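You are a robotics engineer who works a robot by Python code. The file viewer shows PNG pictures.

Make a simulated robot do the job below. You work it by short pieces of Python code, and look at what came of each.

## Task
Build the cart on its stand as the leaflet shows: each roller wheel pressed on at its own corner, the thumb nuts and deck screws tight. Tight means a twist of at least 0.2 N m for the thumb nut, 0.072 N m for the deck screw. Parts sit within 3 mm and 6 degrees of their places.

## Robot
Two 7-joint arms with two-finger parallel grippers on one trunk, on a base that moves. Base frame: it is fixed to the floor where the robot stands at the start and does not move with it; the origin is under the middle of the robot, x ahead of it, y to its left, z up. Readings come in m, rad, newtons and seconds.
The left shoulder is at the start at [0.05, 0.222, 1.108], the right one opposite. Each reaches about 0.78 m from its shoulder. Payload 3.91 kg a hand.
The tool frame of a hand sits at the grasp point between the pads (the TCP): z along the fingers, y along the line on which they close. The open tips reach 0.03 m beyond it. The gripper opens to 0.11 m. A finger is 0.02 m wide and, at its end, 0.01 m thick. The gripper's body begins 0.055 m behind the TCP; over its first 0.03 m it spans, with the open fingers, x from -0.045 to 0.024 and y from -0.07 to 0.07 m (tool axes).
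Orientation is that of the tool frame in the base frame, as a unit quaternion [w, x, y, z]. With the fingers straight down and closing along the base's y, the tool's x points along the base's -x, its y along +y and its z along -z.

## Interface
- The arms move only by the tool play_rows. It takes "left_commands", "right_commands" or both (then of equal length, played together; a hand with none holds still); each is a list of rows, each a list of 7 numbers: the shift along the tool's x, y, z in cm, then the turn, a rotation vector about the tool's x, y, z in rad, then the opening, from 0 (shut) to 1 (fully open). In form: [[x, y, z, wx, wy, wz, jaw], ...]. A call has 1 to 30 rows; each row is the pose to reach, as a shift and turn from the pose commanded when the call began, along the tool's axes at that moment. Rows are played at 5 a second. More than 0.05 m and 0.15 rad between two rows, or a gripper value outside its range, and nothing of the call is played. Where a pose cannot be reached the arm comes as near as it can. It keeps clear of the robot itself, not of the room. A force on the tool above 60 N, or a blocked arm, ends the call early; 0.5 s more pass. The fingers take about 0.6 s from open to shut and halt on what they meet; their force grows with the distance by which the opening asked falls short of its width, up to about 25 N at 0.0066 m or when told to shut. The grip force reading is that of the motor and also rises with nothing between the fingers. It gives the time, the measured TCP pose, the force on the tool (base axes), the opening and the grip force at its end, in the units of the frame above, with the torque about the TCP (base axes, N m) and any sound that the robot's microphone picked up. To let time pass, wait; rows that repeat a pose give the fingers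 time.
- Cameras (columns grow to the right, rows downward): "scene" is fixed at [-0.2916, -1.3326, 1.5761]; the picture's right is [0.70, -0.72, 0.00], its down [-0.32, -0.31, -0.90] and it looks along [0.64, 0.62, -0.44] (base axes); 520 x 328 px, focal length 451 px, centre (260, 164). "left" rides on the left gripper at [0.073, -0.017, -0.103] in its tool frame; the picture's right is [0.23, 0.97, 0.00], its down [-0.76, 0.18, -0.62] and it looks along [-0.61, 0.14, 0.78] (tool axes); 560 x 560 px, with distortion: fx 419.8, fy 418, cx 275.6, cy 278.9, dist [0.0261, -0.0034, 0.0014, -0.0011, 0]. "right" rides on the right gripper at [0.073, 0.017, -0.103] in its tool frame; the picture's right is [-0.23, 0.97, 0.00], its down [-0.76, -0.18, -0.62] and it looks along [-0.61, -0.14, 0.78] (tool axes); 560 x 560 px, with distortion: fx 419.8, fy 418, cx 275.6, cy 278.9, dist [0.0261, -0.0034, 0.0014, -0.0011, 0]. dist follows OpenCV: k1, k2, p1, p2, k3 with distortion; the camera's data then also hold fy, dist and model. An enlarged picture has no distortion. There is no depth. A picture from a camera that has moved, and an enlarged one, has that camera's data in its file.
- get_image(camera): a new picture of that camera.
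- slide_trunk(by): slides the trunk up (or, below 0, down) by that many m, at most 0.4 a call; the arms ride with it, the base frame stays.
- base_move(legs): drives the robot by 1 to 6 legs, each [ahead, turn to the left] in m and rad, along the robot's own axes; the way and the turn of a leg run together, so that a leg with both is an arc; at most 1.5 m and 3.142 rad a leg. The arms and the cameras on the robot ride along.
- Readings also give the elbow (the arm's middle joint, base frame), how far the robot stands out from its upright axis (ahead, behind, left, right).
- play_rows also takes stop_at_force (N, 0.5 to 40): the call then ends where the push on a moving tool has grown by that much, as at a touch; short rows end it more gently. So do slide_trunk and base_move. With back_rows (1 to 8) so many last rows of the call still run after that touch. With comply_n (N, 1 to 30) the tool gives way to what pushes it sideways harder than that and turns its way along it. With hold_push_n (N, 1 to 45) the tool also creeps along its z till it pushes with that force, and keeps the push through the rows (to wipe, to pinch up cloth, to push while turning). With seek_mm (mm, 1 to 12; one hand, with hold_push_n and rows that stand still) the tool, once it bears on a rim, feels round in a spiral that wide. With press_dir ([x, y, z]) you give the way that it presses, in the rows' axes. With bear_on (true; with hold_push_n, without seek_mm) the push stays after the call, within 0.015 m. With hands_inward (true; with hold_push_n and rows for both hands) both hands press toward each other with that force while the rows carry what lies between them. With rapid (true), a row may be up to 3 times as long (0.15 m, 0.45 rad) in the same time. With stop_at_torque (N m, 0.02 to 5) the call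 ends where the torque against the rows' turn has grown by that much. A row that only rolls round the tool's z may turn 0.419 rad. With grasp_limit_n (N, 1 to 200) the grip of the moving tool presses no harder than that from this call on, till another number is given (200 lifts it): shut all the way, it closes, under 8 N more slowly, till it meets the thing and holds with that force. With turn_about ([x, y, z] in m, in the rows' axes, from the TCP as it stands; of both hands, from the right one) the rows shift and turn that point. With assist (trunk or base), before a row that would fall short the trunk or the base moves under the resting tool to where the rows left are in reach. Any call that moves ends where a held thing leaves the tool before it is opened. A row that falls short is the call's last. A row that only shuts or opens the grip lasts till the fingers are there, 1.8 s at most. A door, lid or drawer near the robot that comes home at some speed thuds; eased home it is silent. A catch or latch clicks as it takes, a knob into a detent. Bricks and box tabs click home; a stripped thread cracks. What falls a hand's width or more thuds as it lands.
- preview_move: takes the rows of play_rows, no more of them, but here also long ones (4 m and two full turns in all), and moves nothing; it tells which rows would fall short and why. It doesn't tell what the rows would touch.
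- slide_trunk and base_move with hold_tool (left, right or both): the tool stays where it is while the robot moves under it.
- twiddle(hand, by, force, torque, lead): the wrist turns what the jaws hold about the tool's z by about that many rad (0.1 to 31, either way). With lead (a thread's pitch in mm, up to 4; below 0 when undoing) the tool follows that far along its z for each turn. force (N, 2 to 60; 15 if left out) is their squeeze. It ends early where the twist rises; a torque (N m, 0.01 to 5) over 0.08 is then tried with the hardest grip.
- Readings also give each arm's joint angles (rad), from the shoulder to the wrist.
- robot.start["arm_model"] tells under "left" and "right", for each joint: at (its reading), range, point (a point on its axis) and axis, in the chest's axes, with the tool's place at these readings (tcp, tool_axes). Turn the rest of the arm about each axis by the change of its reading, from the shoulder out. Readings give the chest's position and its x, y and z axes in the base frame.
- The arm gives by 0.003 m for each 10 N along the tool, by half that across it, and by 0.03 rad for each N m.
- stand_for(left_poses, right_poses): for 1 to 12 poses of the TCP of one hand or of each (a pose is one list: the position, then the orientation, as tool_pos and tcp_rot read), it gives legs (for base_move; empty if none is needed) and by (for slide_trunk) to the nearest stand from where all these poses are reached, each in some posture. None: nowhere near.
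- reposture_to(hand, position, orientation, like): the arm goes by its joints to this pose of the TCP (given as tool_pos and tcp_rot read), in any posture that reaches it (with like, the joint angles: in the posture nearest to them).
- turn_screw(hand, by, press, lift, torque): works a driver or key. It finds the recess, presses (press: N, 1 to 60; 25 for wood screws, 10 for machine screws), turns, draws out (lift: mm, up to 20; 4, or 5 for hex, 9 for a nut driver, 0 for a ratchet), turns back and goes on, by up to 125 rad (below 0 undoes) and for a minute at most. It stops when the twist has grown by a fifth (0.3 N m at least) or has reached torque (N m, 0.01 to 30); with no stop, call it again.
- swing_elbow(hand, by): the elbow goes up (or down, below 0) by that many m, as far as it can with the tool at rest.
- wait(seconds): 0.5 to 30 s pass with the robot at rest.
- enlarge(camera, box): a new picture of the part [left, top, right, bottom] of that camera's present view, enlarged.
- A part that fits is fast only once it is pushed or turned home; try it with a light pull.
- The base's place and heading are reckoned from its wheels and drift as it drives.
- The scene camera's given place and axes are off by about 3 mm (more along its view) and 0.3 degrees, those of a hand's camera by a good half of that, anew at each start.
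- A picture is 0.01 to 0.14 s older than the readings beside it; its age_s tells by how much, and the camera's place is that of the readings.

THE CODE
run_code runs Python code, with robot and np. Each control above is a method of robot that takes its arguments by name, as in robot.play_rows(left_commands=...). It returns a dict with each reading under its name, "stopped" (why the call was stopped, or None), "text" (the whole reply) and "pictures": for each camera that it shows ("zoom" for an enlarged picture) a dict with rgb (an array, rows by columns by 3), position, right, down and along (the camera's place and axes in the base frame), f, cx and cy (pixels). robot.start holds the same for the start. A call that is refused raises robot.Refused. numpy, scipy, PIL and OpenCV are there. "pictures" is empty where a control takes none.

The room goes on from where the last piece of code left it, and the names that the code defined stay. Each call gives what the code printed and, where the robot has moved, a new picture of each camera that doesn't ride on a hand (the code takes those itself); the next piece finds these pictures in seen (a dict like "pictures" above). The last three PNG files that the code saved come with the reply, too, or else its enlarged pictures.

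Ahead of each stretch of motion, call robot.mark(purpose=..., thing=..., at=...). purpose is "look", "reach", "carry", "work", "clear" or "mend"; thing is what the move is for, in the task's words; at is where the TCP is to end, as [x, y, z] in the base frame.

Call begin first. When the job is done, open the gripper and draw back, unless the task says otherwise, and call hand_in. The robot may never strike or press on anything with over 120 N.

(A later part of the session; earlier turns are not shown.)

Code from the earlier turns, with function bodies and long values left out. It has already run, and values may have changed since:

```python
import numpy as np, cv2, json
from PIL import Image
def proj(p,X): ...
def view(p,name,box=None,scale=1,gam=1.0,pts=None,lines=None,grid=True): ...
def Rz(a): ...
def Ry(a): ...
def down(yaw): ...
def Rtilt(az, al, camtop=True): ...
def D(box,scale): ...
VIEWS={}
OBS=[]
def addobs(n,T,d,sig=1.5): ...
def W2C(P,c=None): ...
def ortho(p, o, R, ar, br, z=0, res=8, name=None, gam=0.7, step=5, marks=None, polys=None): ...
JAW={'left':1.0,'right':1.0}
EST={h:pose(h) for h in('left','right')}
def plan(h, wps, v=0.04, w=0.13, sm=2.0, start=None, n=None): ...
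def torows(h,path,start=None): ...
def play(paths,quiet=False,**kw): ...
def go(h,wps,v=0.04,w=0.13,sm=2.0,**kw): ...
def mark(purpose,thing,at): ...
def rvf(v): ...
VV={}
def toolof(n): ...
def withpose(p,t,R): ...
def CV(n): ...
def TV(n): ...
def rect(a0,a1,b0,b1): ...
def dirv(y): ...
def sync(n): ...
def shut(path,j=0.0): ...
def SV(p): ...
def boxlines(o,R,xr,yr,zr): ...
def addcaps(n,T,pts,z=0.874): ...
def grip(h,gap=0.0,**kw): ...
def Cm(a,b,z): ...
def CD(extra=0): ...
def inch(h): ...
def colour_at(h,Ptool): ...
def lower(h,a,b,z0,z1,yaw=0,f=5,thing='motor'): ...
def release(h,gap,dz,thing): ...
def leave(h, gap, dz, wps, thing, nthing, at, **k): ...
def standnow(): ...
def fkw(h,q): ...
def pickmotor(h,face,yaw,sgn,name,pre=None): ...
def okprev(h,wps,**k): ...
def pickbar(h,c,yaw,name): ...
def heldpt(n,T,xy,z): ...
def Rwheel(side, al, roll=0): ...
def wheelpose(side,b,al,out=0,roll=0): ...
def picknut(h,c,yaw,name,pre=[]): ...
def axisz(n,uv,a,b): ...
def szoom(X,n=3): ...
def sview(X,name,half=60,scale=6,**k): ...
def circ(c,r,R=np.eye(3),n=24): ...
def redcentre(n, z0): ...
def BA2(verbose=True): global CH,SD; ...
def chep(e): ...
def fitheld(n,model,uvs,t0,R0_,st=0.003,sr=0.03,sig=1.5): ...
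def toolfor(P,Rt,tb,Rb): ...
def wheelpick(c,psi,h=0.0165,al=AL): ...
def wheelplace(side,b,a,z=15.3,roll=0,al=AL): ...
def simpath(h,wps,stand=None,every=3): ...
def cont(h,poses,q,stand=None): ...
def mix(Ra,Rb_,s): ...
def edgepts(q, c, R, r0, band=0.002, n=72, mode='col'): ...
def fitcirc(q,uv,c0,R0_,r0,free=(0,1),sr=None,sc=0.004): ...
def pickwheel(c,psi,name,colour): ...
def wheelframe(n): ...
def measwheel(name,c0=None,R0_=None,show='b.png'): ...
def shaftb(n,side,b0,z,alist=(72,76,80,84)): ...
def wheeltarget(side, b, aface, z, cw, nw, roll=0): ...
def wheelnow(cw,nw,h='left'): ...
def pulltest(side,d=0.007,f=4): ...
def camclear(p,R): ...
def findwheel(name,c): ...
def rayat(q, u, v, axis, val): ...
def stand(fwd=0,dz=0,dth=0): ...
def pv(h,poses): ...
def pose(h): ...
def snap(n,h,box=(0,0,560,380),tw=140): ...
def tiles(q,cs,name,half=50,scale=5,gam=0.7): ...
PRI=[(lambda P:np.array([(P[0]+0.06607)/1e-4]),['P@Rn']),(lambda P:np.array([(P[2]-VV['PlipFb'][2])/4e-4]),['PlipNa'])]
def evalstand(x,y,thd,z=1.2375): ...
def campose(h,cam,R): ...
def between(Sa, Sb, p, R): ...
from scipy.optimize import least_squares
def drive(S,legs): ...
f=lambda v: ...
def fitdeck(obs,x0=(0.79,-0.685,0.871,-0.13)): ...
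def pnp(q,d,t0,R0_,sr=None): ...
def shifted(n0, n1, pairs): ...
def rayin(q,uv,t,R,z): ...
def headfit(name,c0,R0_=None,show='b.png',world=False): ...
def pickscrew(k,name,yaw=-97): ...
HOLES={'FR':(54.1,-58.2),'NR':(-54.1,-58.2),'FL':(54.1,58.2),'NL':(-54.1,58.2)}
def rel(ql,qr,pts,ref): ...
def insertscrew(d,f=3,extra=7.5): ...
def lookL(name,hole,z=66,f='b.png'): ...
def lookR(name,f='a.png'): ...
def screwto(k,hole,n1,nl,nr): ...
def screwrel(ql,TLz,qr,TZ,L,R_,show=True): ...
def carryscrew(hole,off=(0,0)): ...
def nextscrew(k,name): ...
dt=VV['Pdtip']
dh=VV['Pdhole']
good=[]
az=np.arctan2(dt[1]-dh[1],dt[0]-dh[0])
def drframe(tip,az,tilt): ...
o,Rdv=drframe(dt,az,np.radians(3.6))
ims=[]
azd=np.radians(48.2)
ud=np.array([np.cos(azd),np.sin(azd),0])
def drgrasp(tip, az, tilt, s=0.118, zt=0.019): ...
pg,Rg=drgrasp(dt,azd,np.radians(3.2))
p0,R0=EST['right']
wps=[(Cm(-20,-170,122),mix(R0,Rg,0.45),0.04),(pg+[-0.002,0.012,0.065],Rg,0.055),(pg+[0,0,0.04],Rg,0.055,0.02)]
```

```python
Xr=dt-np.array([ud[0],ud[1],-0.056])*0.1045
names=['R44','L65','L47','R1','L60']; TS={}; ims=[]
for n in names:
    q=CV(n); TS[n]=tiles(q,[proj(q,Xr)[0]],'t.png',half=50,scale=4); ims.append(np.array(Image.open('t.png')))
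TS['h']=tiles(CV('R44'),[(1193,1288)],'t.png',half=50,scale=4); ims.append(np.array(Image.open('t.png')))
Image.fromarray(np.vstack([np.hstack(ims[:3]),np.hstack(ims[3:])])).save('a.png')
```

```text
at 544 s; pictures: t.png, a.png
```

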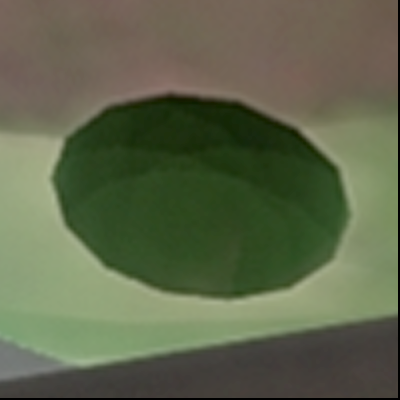

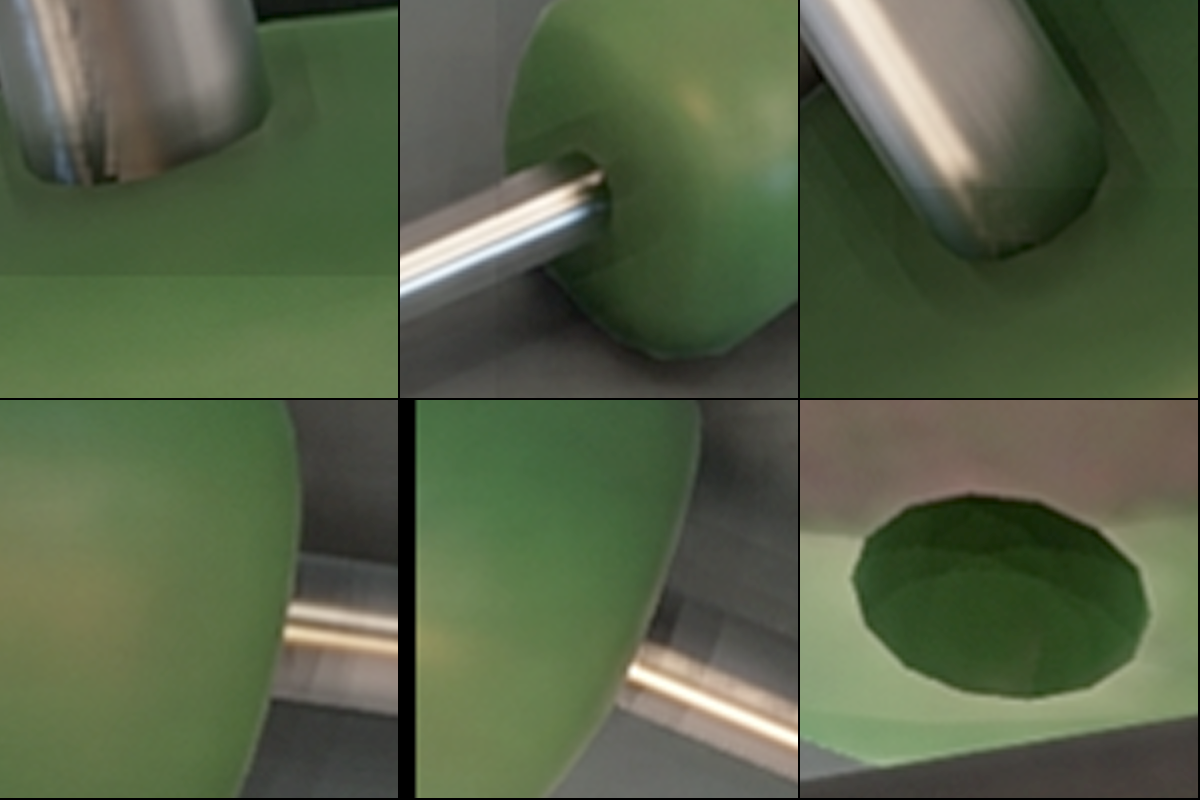

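```python
addobs('R44',TS['R44'],{'droot':(146,128)},sig=2); addobs('L65',TS['L65'],{'droot':(173,203)},sig=1.5); addobs('L47',TS['L47'],{'droot':(212,180)},sig=2); addobs('R44',TS['h'],{'dhole':(202,196)},sig=2)
BA2(0); sync('R44'); dt=VV['Pdtip'].copy(); dr=VV['Pdroot'].copy(); dh=VV['Pdhole'].copy(); u=(dt-dr)/np.linalg.norm(dt-dr)
azd=np.arctan2(u[1],u[0]); tld=-np.arcsin(u[2]); print(dt,dr,np.round(SD['Pdroot']*1000,2),np.linalg.norm(dt-dr),np.degrees([azd,tld]))
o,Rdv=drframe(dt,azd,tld); print('hole',np.round(Rdv.T@(dh-dt)*1000,1)); DRV0=(dt.copy(),azd,tld)
ims=[]
for n in ('R1','R44','R22'):
    raw,_=ortho(CV(n),o,Rdv,(-220,-60),(-35,35),0,6,'t.png',step=5); ims.append(np.array(Image.open('t.png')))
Image.fromarray(np.hstack(ims)).save('t.png')
print(np.round(Rdv.T@(EST['right'][0]-dt)*1000,1))
z=szoom(dt-u*0.15); view(z,'a.png',gam=0.6,scale=1.2)
```

```text
[ 0.6245 -0.4678  0.8548] [ 0.5568 -0.544   0.8615] [0.47 0.47 0.58] 0.1021462047812479 [48.3831  3.7882]
hole [-191.7    3.    13.2]
[-120.3   -1.4   58.5]
at 544 s; pictures: t.png, a.png
```

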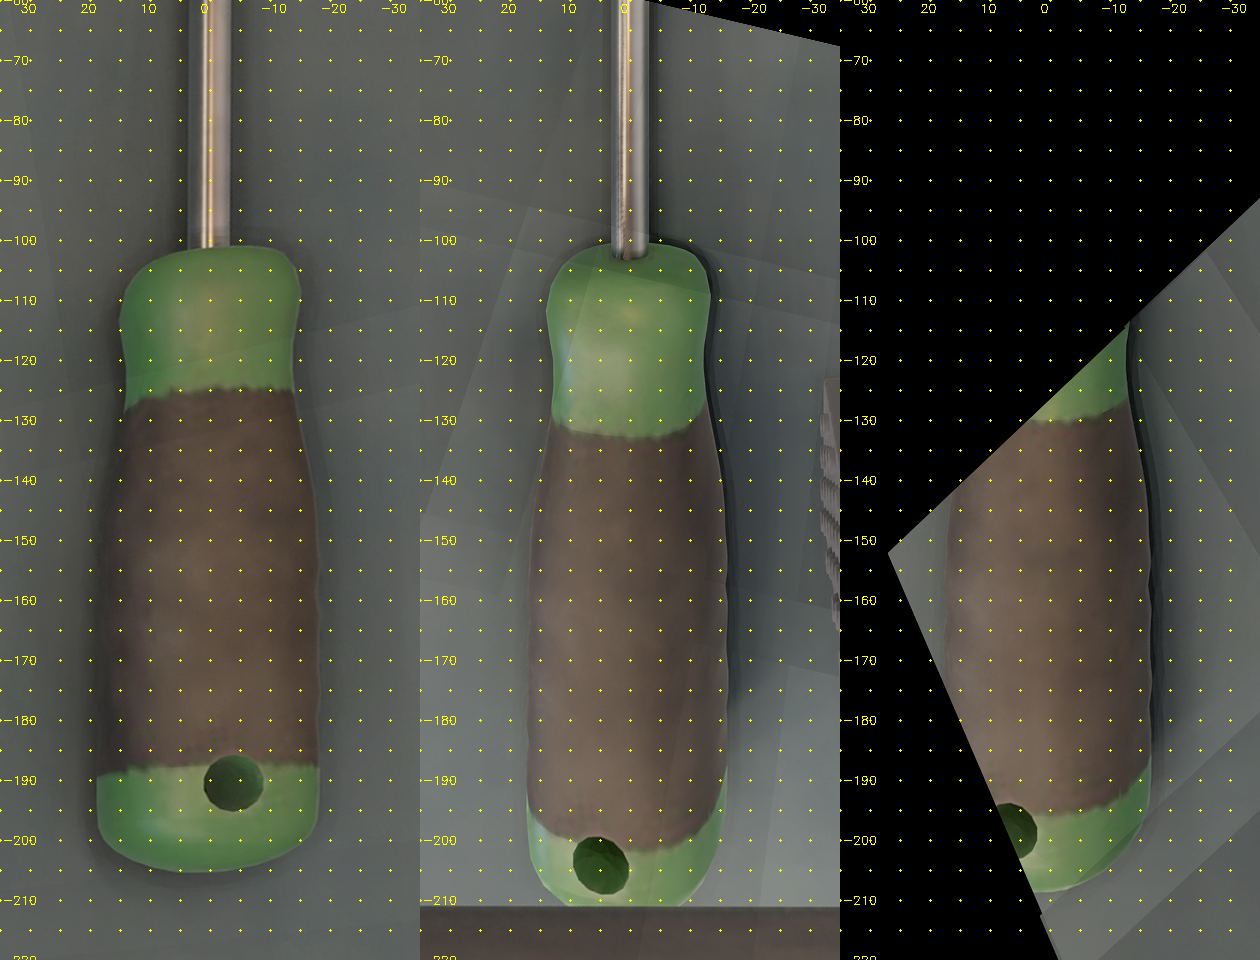

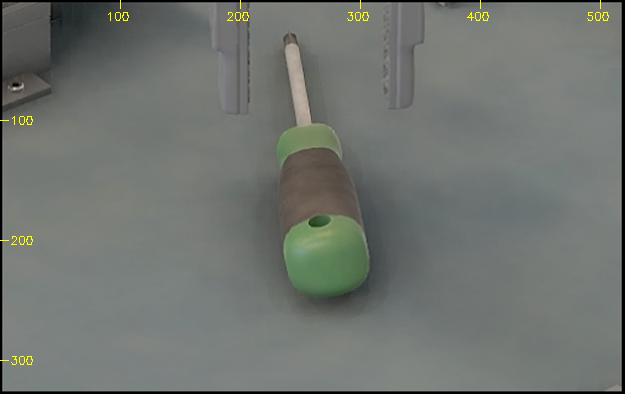

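```python
pg,Rg=drgrasp(dt,azd,tld,0.118,0.0205); PG=(pg.copy(),Rg.copy()); mark('reach','screwdriver',pg)
r=go('right',[(pg+[0,0,0.012],Rg,None,0.012),(pg,Rg,None,0.005)],sm=1,stop_at_force=3)
if not r['stopped']:
    p=snap('R45','right'); view(p,'a.png',[500,0,1700,1500],gam=0.7,scale=0.6)
    grip('right',0)
    p=snap('R46','right'); view(p,'b.png',[500,0,1700,1500],gam=0.7,scale=0.6)
```

```text
right err mm [-1.2  1.3 -0. ] mrad [-1.   3.4 -7. ]
t=546.3 right pos [0.5457, -0.5522, 0.883] gap 0.0547 grip 0.0 F [0.1, 0.8, 0.7] T [-0.01, -0.03, 0.0] q [1.04, 1.17, -1.58, 2.09, -1.99, 1.32, 0.24]
  >> right joints allow a turn about the tool's z of: [2.793, -3.316]
R45 mount [  73.9   17.1 -103.5] [ 1.7  1.5 -2.4]
right err mm [-1.2  1.2 -0.4] mrad [-1.   3.4 -7. ]
t=547.0 right pos [0.5457, -0.5523, 0.8826] gap 0.0265 grip 24.9 F [-1.4, 0.9, 0.0] T [-0.01, 0.05, 0.01] q [1.04, 1.17, -1.58, 2.09, -1.99, 1.32, 0.24]
  >> right joints allow a turn about the tool's z of: [2.793, -3.316]
R46 mount [  73.9   17.1 -103.4] [ 1.8  1.7 -2.1]
at 547 s; pictures: scene, a.png, b.png
```

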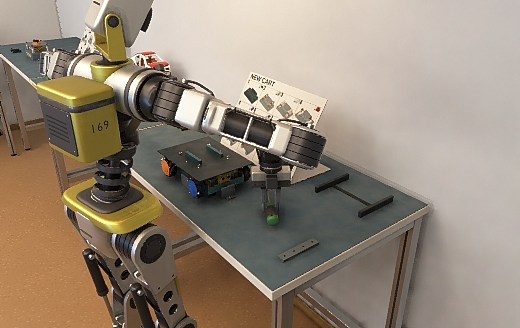

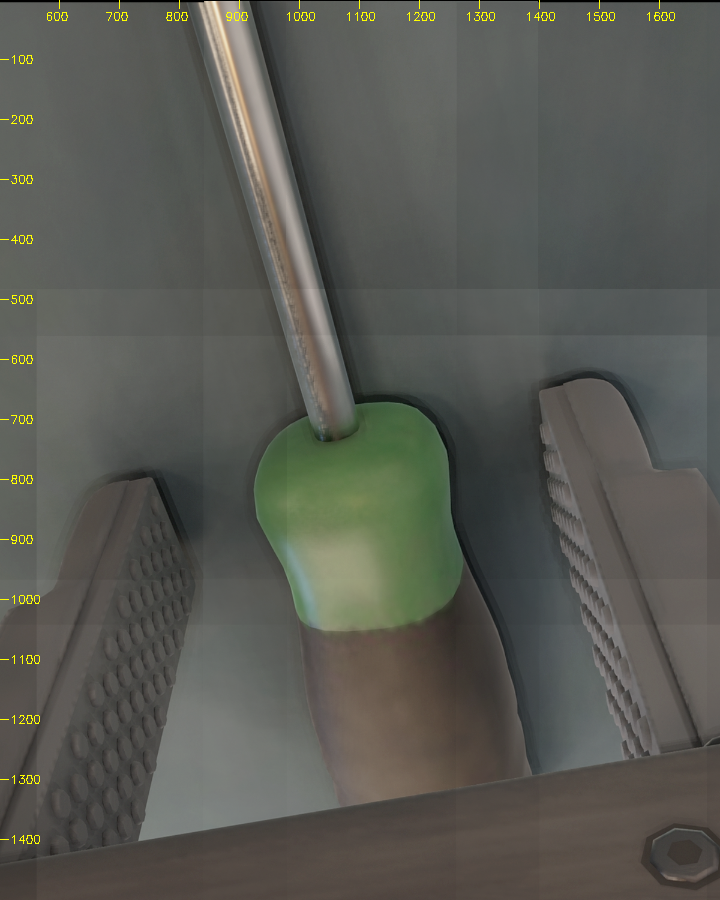

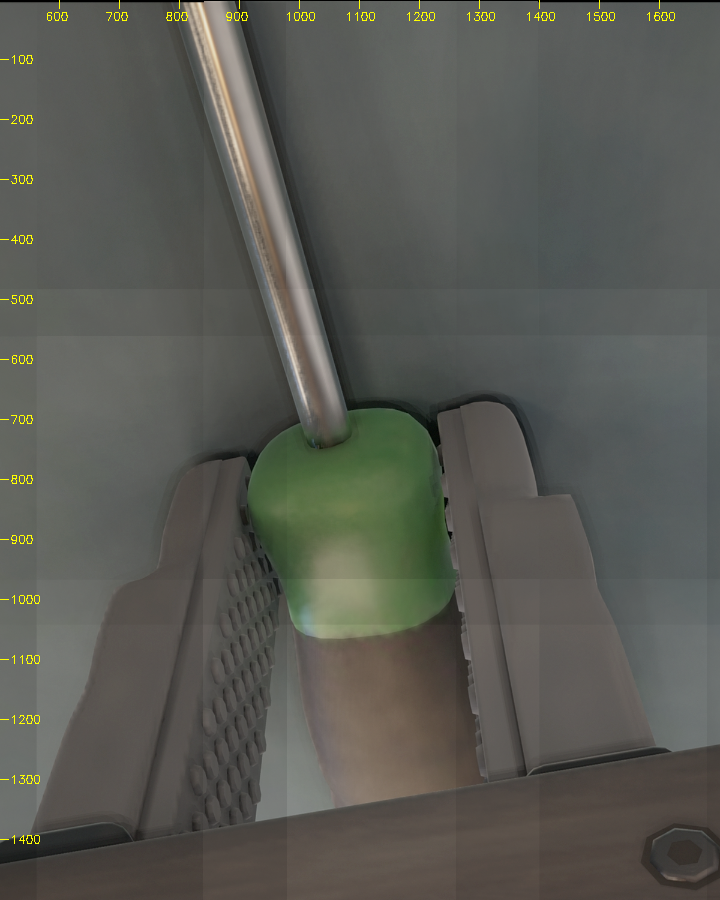

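```python
azh=np.radians(-62); tlh=np.radians(25); uh=Rz(azh)@Ry(tlh)@np.array([1.,0,0])
pLh=np.array([0.575,-0.235,1.10]); tiph=pLh+uh*0.168; RLh=Rtilt(azh,np.pi/2-tlh); print(uh,RLh[:,2],tiph)
pRh,RRh=drgrasp(tiph,azh,tlh,0.118,0.0205); print(pRh)
p0,R0=EST['right']
wr=[(p0+[0,0,0.02],R0,None,0.012),(p0+[0,0,0.08],mix(R0,RRh,0.08)),(np.array([0.56,-0.44,1.06]),mix(R0,RRh,0.55)),(pRh,RRh)]
wl=[(pLh-uh*0.085,RLh,0.06)]
PR=plan('right',wr); PL=plan('left',wl); n0=len(PR)-len(PL); PL=[(EST['left'][0],EST['left'][1],JAW['left'])]*max(n0,0)+PL
def prev2(PL,PR):
    N=max(len(PL),len(PR)); PL=PL+[PL[-1]]*(N-len(PL)); PR=PR+[PR[-1]]*(N-len(PR)); idx=np.linspace(0,N-1,min(N,30)).round().astype(int)
    r=robot.preview_move(left_commands=torows('left',[PL[i] for i in idx]),right_commands=torows('right',[PR[i] for i in idx])); print(N,r['text']); return r['text'].startswith('every row is in reach')
prev2(PL+plan('left',[(pLh,RLh)],start=PL[-1][:2]),PR)
simpath('right',wr,every=4); simpath('left',wl+[(pLh,RLh)],every=3)
print([tuple(np.round(W2C(p+R@np.array([0.118,0,0.0205]))*1000).astype(int).tolist()) for p,R,_ in PR])
```

```text
[ 0.4255 -0.8002 -0.4226] [ 0.4255 -0.8002 -0.4226] [ 0.6465 -0.3694  1.029 ]
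[ 0.6003 -0.2827  1.0974]
24 every row is in reach
0 0.0 [ 1.04  1.19 -1.57  2.1  -1.99  1.32  0.21] elbow z 1.17
4 0.0 [ 1.3   1.21 -1.56  2.18 -1.7   1.51  0.46] elbow z 1.21
8 0.0 [ 1.58  1.03 -1.67  2.11 -1.38  1.51  1.06] elbow z 1.24
12 0.0 [ 1.69  0.83 -1.68  1.99 -1.19  1.41  1.63] elbow z 1.26
16 0.0 [ 1.73  0.59 -1.68  1.82 -1.12  1.25  2.19] elbow z 1.28
18 0.0 [ 1.79  0.53 -1.75  1.78 -1.08  1.16  2.31] elbow z 1.29
0 0.0 [ 1.02  1.34 -1.33  1.94 -0.5   1.   -1.62] elbow z 1.2
3 0.0 [ 1.13  1.41 -1.33  2.3  -0.84  0.53 -1.02] elbow z 1.22
6 0.0 [ 1.25  1.16 -1.42  2.42 -1.95  0.45  0.21] elbow z 1.2
8 0.0 [ 1.11  1.   -1.31  2.35 -2.1   0.53  0.29] elbow z 1.16
[(122, -178, -21), (122, -178, -11), (126, -181, 12), (133, -185, 42), (142, -184, 63), (150, -179, 74), (156, -175, 85), (160, -172, 96), (163, -169, 106), (164, -166, 117), (163, -162, 126), (162, -155, 132), (161, -144, 135), (158, -133, 137), (153, -121, 140), (147, -108, 143), (140, -93, 147), (133, -82, 149), (131, -77, 150)]
at 547 s; pictures: scene
```

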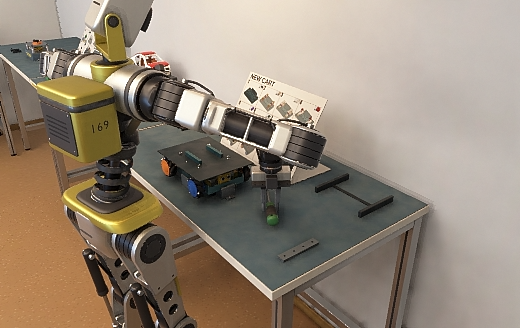

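```python
PL=plan('left',wl,n=len(PR)-2)
if prev2(PL,PR):
    mark('carry','screwdriver',pRh); r=play({'left':PL,'right':PR})
    p=snap('L82','left'); view(p,'a.png',gam=0.7,scale=0.5)
    p=snap('R47','right'); view(p,'b.png',gam=0.7,scale=0.5)
```

```text
19 every row is in reach
left err mm [ 0.6  1.8 -1.3] mrad [-1.2 -3.1 -3.4]
right err mm [ 0.8  0.7 -0.6] mrad [ 0.9 -2.1 -5.7]
t=551.2 left pos [0.5436, -0.1638, 1.1346] gap 0.0604 grip 0.1 F [-0.4, 0.4, 0.3] T [-0.02, -0.01, 0.01] q [1.34, 1.37, -1.43, 2.45, -1.46, 0.42, -0.23]
t=551.2 right pos [0.604, -0.2813, 1.0968] gap 0.0265 grip 25.0 F [-0.3, -0.2, -1.2] T [-0.01, 0.01, -0.03] q [1.44, 0.51, -1.31, 1.77, -1.36, 1.45, 2.43]
  >> left joints allow a turn about the tool's z of: [2.793, -3.142] | right joints allow a turn about the tool's z of: [0.524, -5.411]
L82 mount [  74.   -17.5 -103.5] [1.8 1.5 1.5]
R47 mount [  73.9   17.4 -103.1] [-1.4  1.3  0.2]
at 551 s; pictures: scene, a.png, b.png
```

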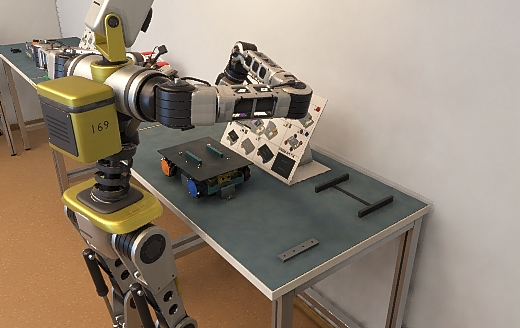

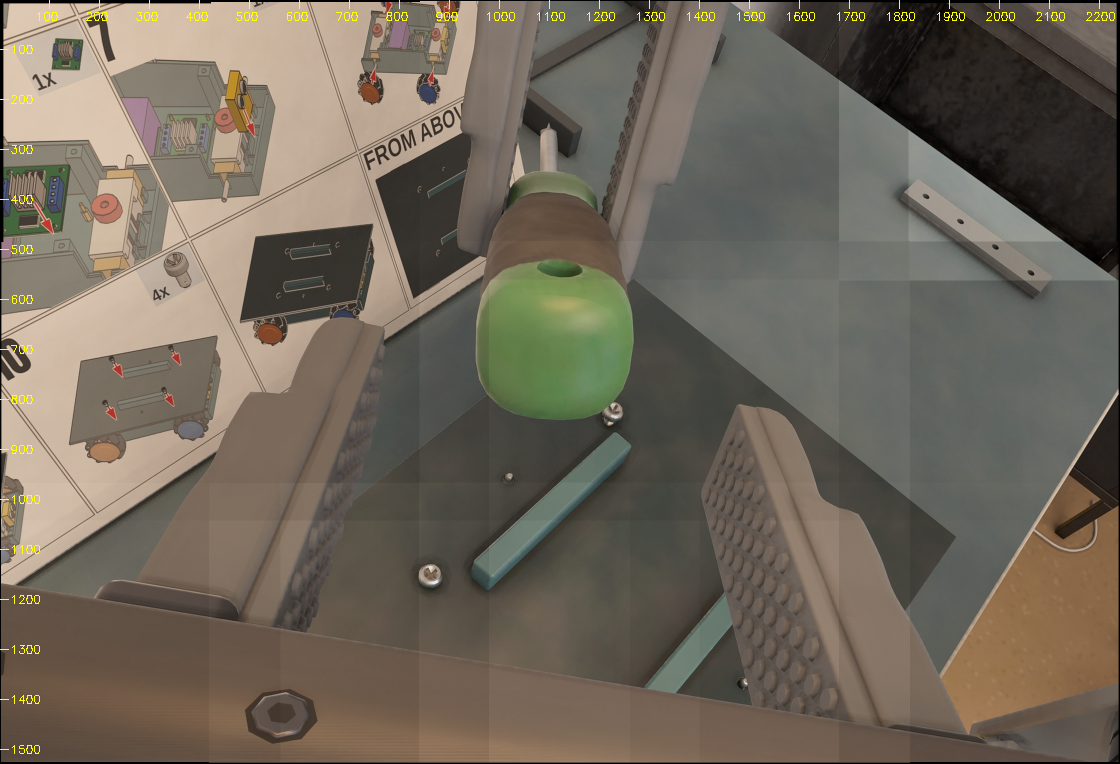

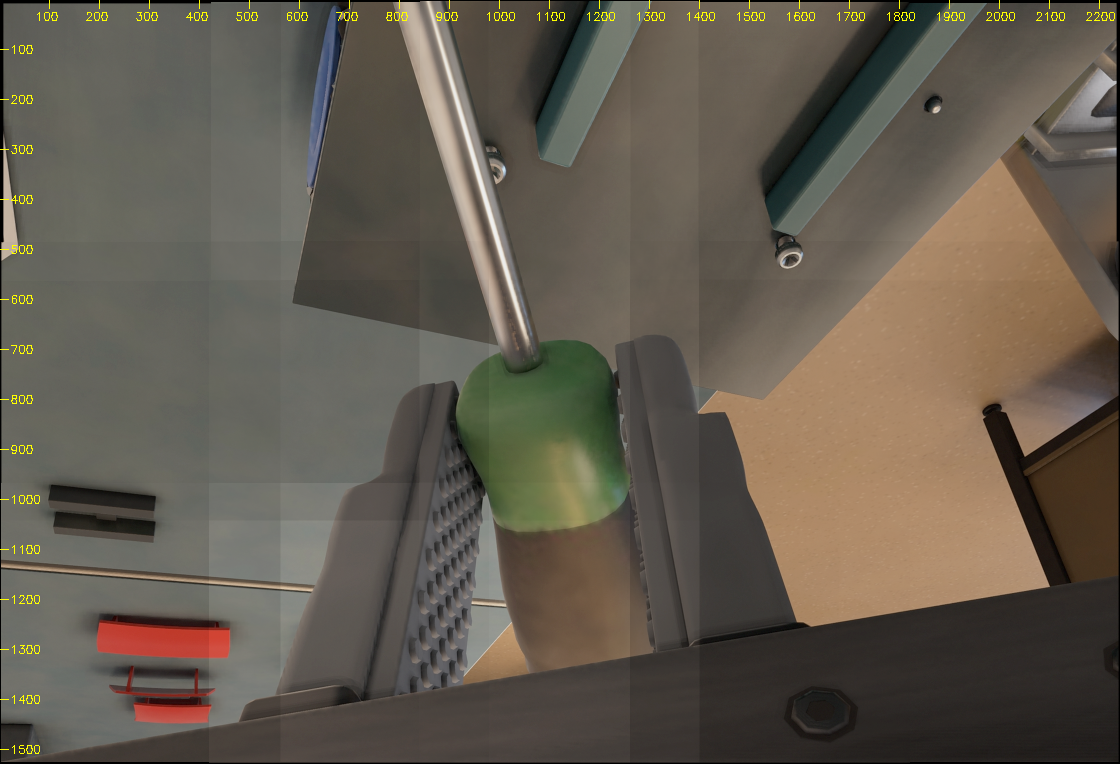

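```python
TA=tiles(CV('L82'),[(1097,265),(1120,538),(1225,825),(860,1150),(1018,955),(1908,1075)],'a.png',half=50,scale=4)
TB=tiles(CV('R47'),[(1040,725),(845,45),(1580,515),(1868,212),(590,605),(1527,798)],'b.png',half=50,scale=4)
TC=tiles(CV('L81'),[(1357,808),(760,638),(1405,413),(913,260),(797,52),(1596,306)],'c.png',half=25,scale=8)
```

```text
at 551 s; pictures: a.png, b.png, c.png
```

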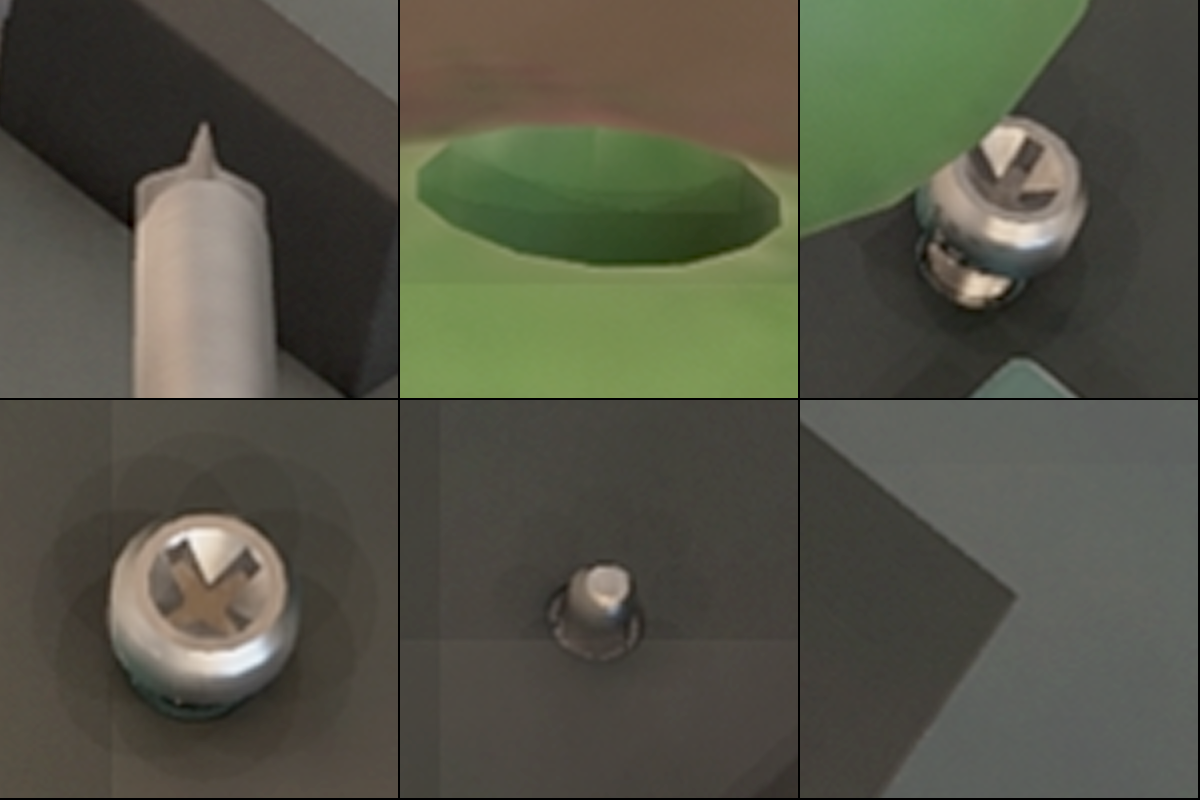

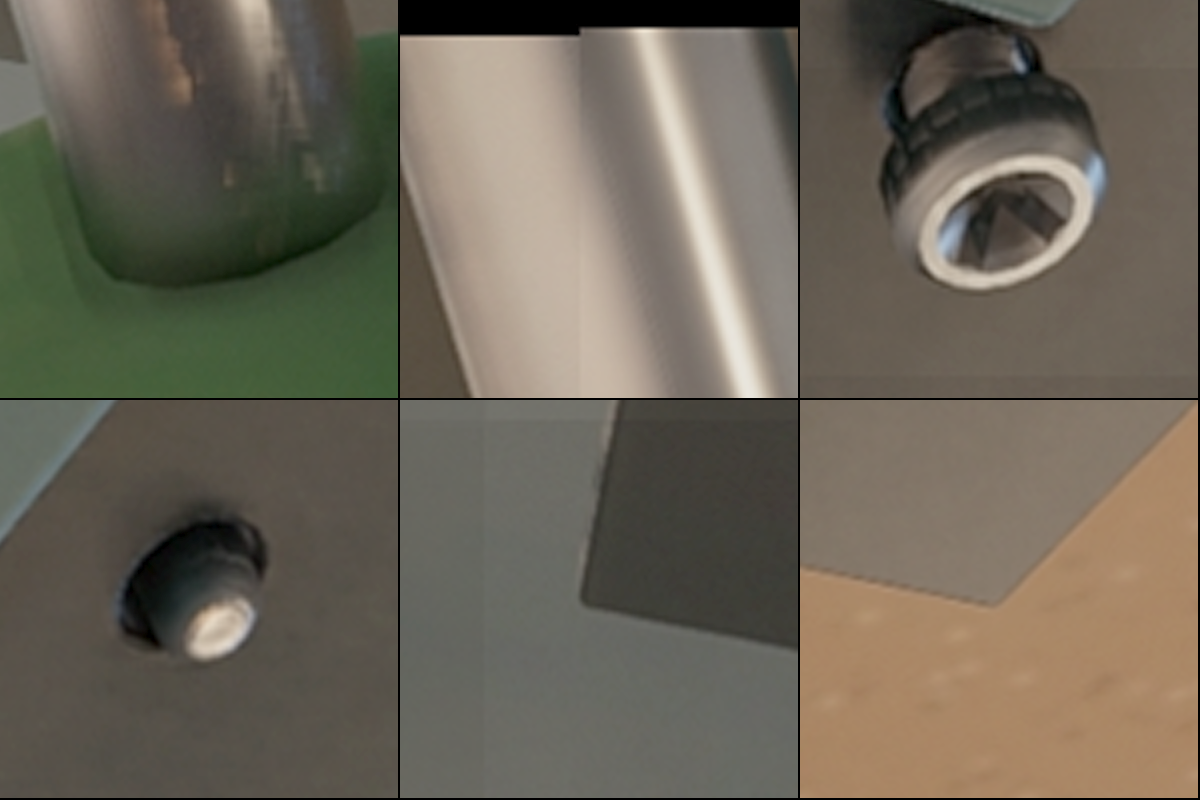

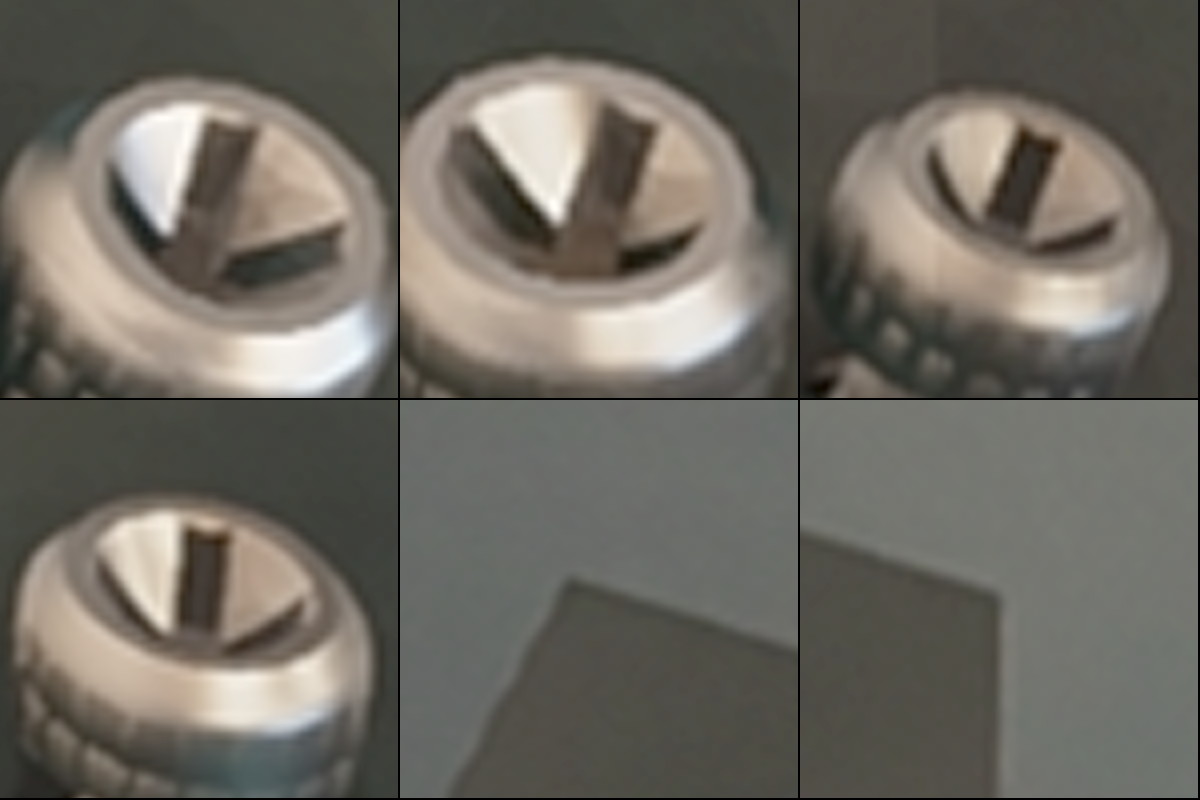

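```python
addobs('L81',TC,{'@kNL':(229,206),'@kFL':(574,180),'@kNR':(1021,182),'@kFR':(205,585),'@dFR':(570,578),'@dNR':(1002,598)},sig=0.8)
addobs('L82',TA,{'@kFR':(1018,165),'@kFL':(213,581),'pinF':(607,582),'@dNR':(1017,596)},sig=1)
addobs('R47',TB,{'@kNL':(1006,222),'pinN':(218,627),'@dFL':(582,604),'@dNL':(998,606)},sig=1)
TC2=tiles(CV('L81'),[(1422,628),(790,440),(1576,1279),(378,965),(1266,1318),(578,1140)],'c.png',half=25,scale=8)
TB2=tiles(CV('R47'),[(865,90),(955,420)],'b.png',half=75,scale=4)
```

```text
at 551 s; pictures: c.png, b.png
```

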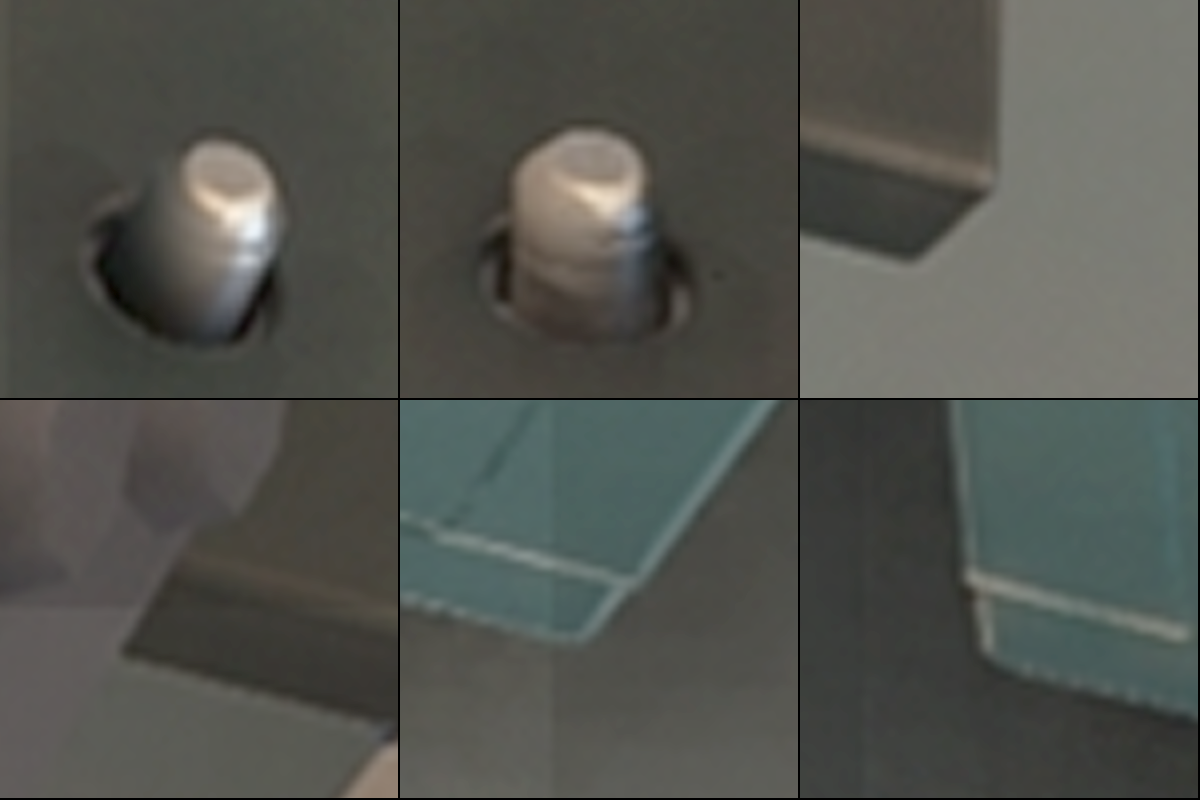

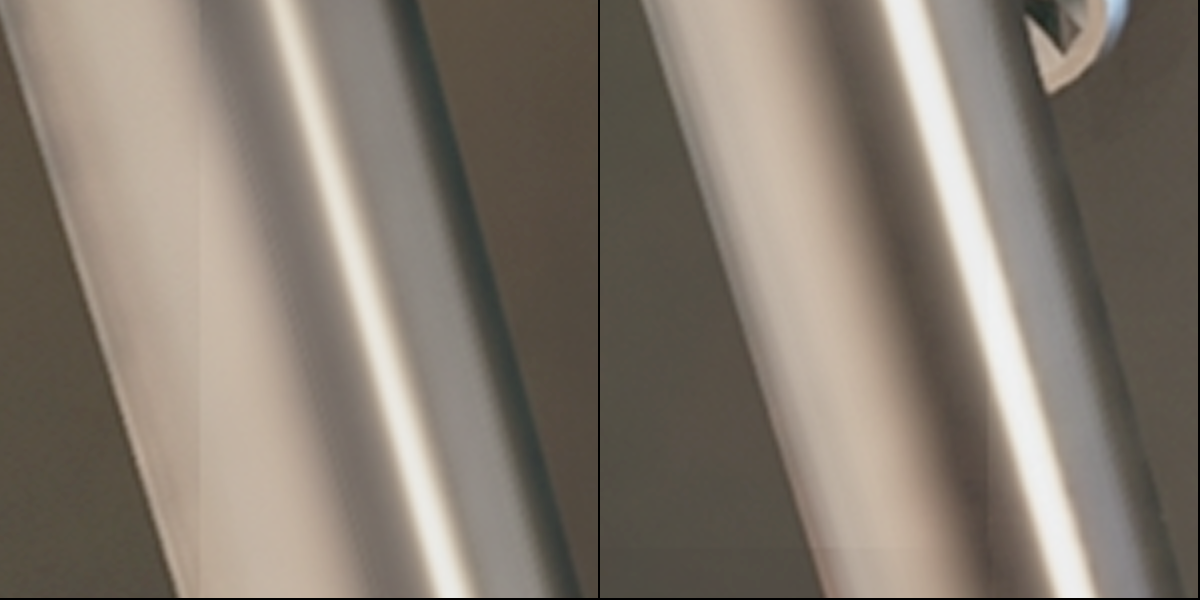

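```python
addobs('L81',TC2,{'pinN':(226,172),'pinF':(592,160),'@dNL':(996,183),'cNL':(583,644),'cFL':(987,660)},sig=0.8)
addobs('L81',TC2,{'@dFL':(160,560)},sig=2)
for k in('@dFR','@dNR','@dFL','@dNL'): PRI.append((lambda P:np.array([(P[2]-0.0600)/3e-4]),['P'+k]))
for k,(a,b) in HOLES.items(): PRI.append((lambda P,a=a,b=b:(P-np.array([a,b,68.1])/1000)/np.array([5e-4,5e-4,4e-4]),['P@k'+k]))
OBS[:]=[o for o in OBS if not o[1].startswith('@h')]
BA2(0); sync('L82'); sync('R47')
for k in VV:
    if k.startswith('P@'): print(k,np.round(VV[k]*1000,2))
DM={'sh':np.array([-3.7,0,0])/1000,'hole':np.array([-191.7,3.0,13.2])/1000,'root':np.array([-102.1,0,0])/1000}
def fitdriver(pts,lines,t0,R0_,sp=0.0015,sr=(0.04,0.02,0.02)):
    def f(x):
        t=t0+R0_@x[:3]; R=R0_@rvf(x[3:]); r=[(proj(q,t+R@DM[k])[0]-np.array(uv))/sg for q,k,uv,sg in pts]
        for q,uv,sg in lines:
            a,b=proj(q,np.array([t+R@DM['root'],t+R@np.array([-0.06,0,0])])); n=np.array([b[1]-a[1],a[0]-b[0]]); r.append([(np.array(uv)-a)@n/np.linalg.norm(n)/sg])
        return np.r_[np.concatenate(r),(x[:3]+np.cross(x[3:],[-0.118,0,0]))/sp,x[3:]/np.array(sr)]
    s=least_squares(f,np.zeros(6),x_scale=0.001); print('res',np.round(s.fun,1),'x',np.round(s.x*1000,1)); return t0+R0_@s.x[:3],R0_@rvf(s.x[3:])
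def drv_from_right(p,R): return p+R[:,0]*0.118+R[:,2]*0.0205, R@down(np.pi).T
td0,Rd0=drv_from_right(*EST['right'])
td,Rdr=fitdriver([(CV('L82'),'sh',TA(201,190),1.5),(CV('L82'),'hole',TA(598,196),3),(CV('R47'),'root',TB(238,222),3)],[(CV('R47'),TB2(292,300),1.5),(CV('R47'),TB2(915,300),1.5)],td0,Rd0)
tl,Rl=EST['left']; print('in left tool: tip',np.round(Rl.T@(td-tl)*1000,2),'s=168',np.round(Rl.T@(td-Rdr[:,0]*0.168-tl)*1000,2),'axis',np.round(Rl.T@Rdr[:,0],4))
def sq(s,w,roll=0.22,n=48):
    t=np.linspace(0,2*np.pi,n+1); y=w*np.sign(np.cos(t))*np.abs(np.cos(t))**0.7; z=w*np.sign(np.sin(t))*np.abs(np.sin(t))**0.7
    return np.stack([np.full_like(t,-s),y*np.cos(roll)+z*np.sin(roll),-y*np.sin(roll)+z*np.cos(roll)],1)
view(CV('L82'),'a.png',[860,200,1360,900],1.5,gam=0.7,lines=[td+sq(s,w)@Rdr.T for s,w in((0.195,0.016),(0.155,0.016),(0.111,0.0135))])
```

```text
P@Rn [-66.09   3.87  30.95]
P@kNL [-54.26  57.71  68.91]
P@kFL [54.21 57.66 68.82]
P@kFR [ 54.05 -58.81  68.53]
P@dNR [-100.39 -135.52   60.06]
P@dFL [ 97.71 135.74  59.54]
P@dNL [-100.34  134.41   60.12]
res [ 2.   0.8  0.9  0.6 -0.2 -0.4 -0.8 -0.2 -0.3 -0.4  2.4 -1.6  0.2  0.7] x [ -0.4   1.    3.1 -62.5   4.6  13.6]
in left tool: tip [  0.1   -1.06 252.86] s=168 [ 1.62  1.38 84.88] axis [-0.0091 -0.0145  0.9999]
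at 551 s; pictures: a.png
```

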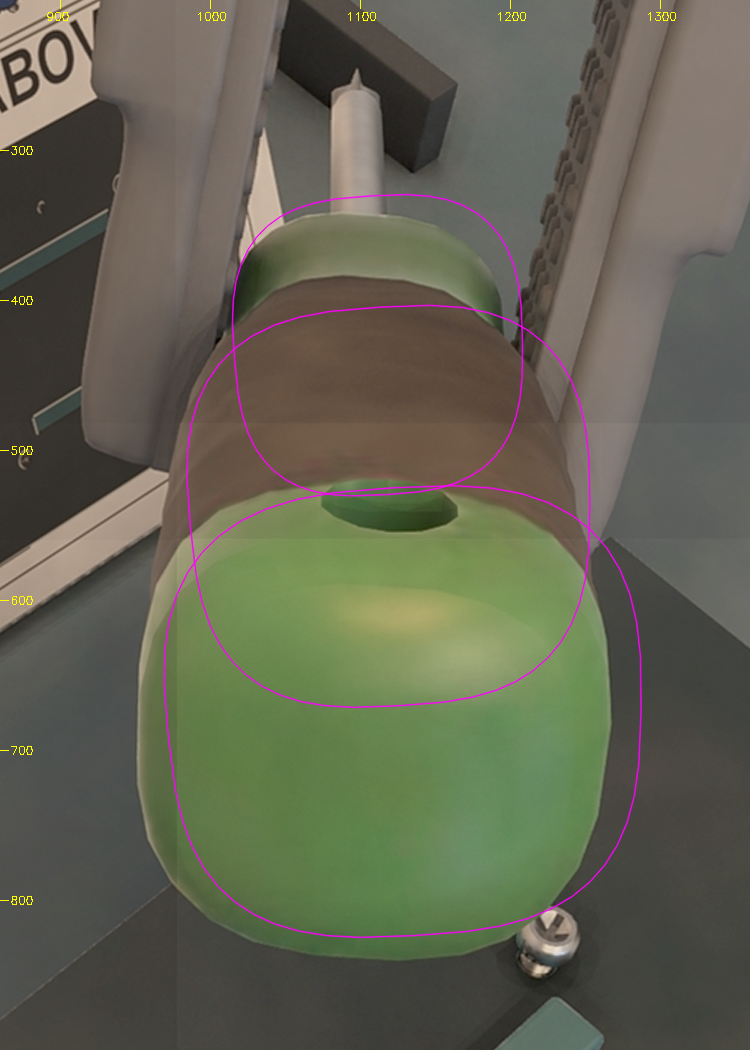

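```python
DM['butt']=np.array([-193,0,0])/1000; DM['neck']=np.array([-111,0,0])/1000
T_=D([860,200],1.5)
td,Rdr=fitdriver([(CV('L82'),'sh',TA(201,190),1.5),(CV('L82'),'hole',TA(598,196),5),(CV('L82'),'butt',T_(374,722),4),(CV('R47'),'root',TB(238,222),3)],[(CV('R47'),TB2(292,300),1.5),(CV('R47'),TB2(915,300),1.5)],td0,Rd0,sr=(0.2,0.02,0.02))
print('in left tool: tip',np.round(Rl.T@(td-tl)*1000,2),'s=168',np.round(Rl.T@(td-Rdr[:,0]*0.168-tl)*1000,2),'axis',np.round(Rl.T@Rdr[:,0],4))
view(CV('L82'),'a.png',[860,200,1360,900],1.5,gam=0.7,lines=[td+sq(s,w)@Rdr.T for s,w in((0.193,0.016),(0.150,0.016),(0.111,0.013))])
```

```text
res [ 3.   1.1  0.   1.6  2.6 -0.2 -1.  -0.3 -0.5 -0.9 -0.4 -0.2  2.1 -0.1  0.   0.4] x [ -0.6   0.7   3.1 -15.4   0.8   8. ]
in left tool: tip [  0.12  -0.75 252.72] s=168 [ 0.95  0.78 84.73] axis [-0.0049 -0.0091  0.9999]
at 551 s; pictures: a.png
```

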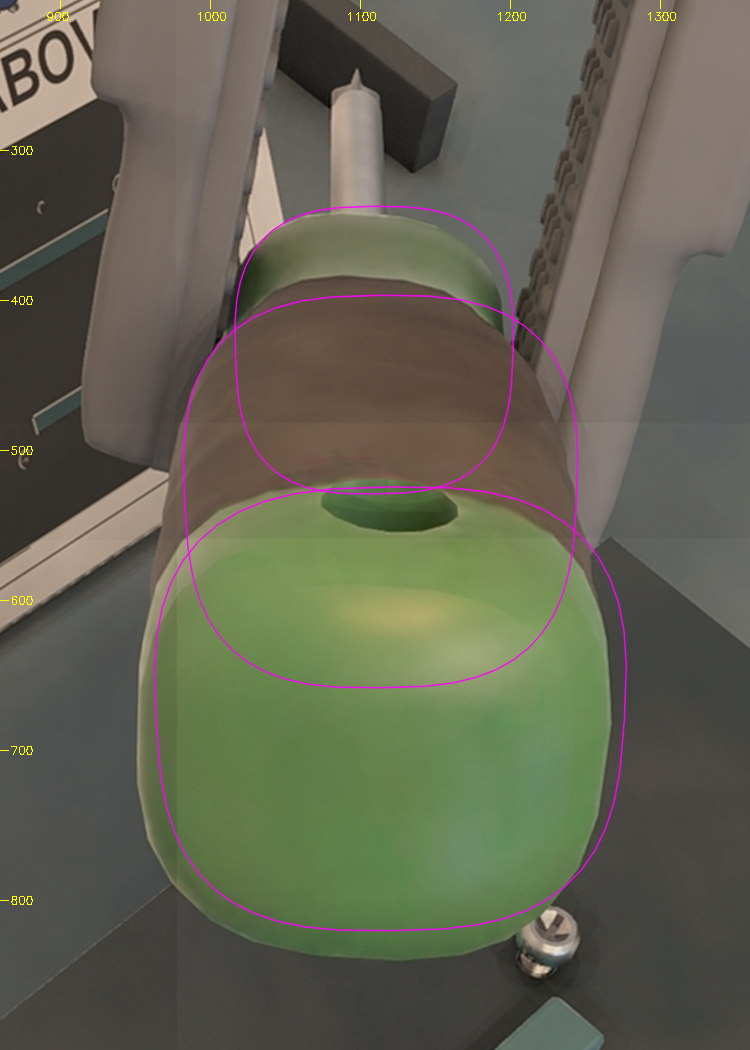

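```python
qt=TV('L82'); I3=np.eye(3); Z3=np.zeros(3)
A=rayin(qt,TA(201,190),Z3,I3,249.0); B=rayin(qt,T_(374,722),Z3,I3,59.7); print(np.round(A,2),np.round(B,2))
ax=(A-B)/np.linalg.norm(A-B); c168=(B+ax*25)/1000; print(ax,c168)
axm=(ax+Rl.T@Rdr[:,0]); axm/=np.linalg.norm(axm)
RLg=Rl@rvf(np.cross([0,0,1],axm)); pLg=tl+Rl@(c168*0.7+0.3*(Rl.T@(td-Rdr[:,0]*0.168-tl)))
wl=[(pLg-RLg[:,2]*0.05,RLg,0.05,0.02),(pLg-RLg[:,2]*0.012,RLg,0.046,0.015),(pLg,RLg,0.046,0.006)]
if okprev('left',wl):
    mark('reach','screwdriver',pLg); r=go('left',wl,sm=1)
    p=snap('L83','left'); view(p,'a.png',[600,200,1700,1450],gam=0.7,scale=0.9)
    qt=TV('L83'); TA3=tiles(qt,[proj(qt,np.array([0,0,0.1643]))[0]],'b.png',half=60,scale=5)
```

```text
[  0.23  -1.63 249.  ] [ 0.77 -0.03 59.7 ]
[-0.0028 -0.0084  1.    ] [ 0.0007 -0.0002  0.0847]
9 rows: every row is in reach
left err mm [ 1.5 -0.2 -1. ] mrad [ 5.  -1.6 -0.4]
t=553.3 left pos [0.5803, -0.2344, 1.0997] gap 0.0465 grip 0.1 F [0.6, 0.7, -0.2] T [0.02, 0.02, -0.03] q [1.27, 1.02, -1.47, 2.33, -2.09, 0.46, 0.32]
  >> left joints allow a turn about the tool's z of: [4.189, -3.491]
L83 mount [  73.1  -17.4 -105. ] [ 0.6 -0.4  0.4]
at 553 s; pictures: scene, a.png, b.png
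```

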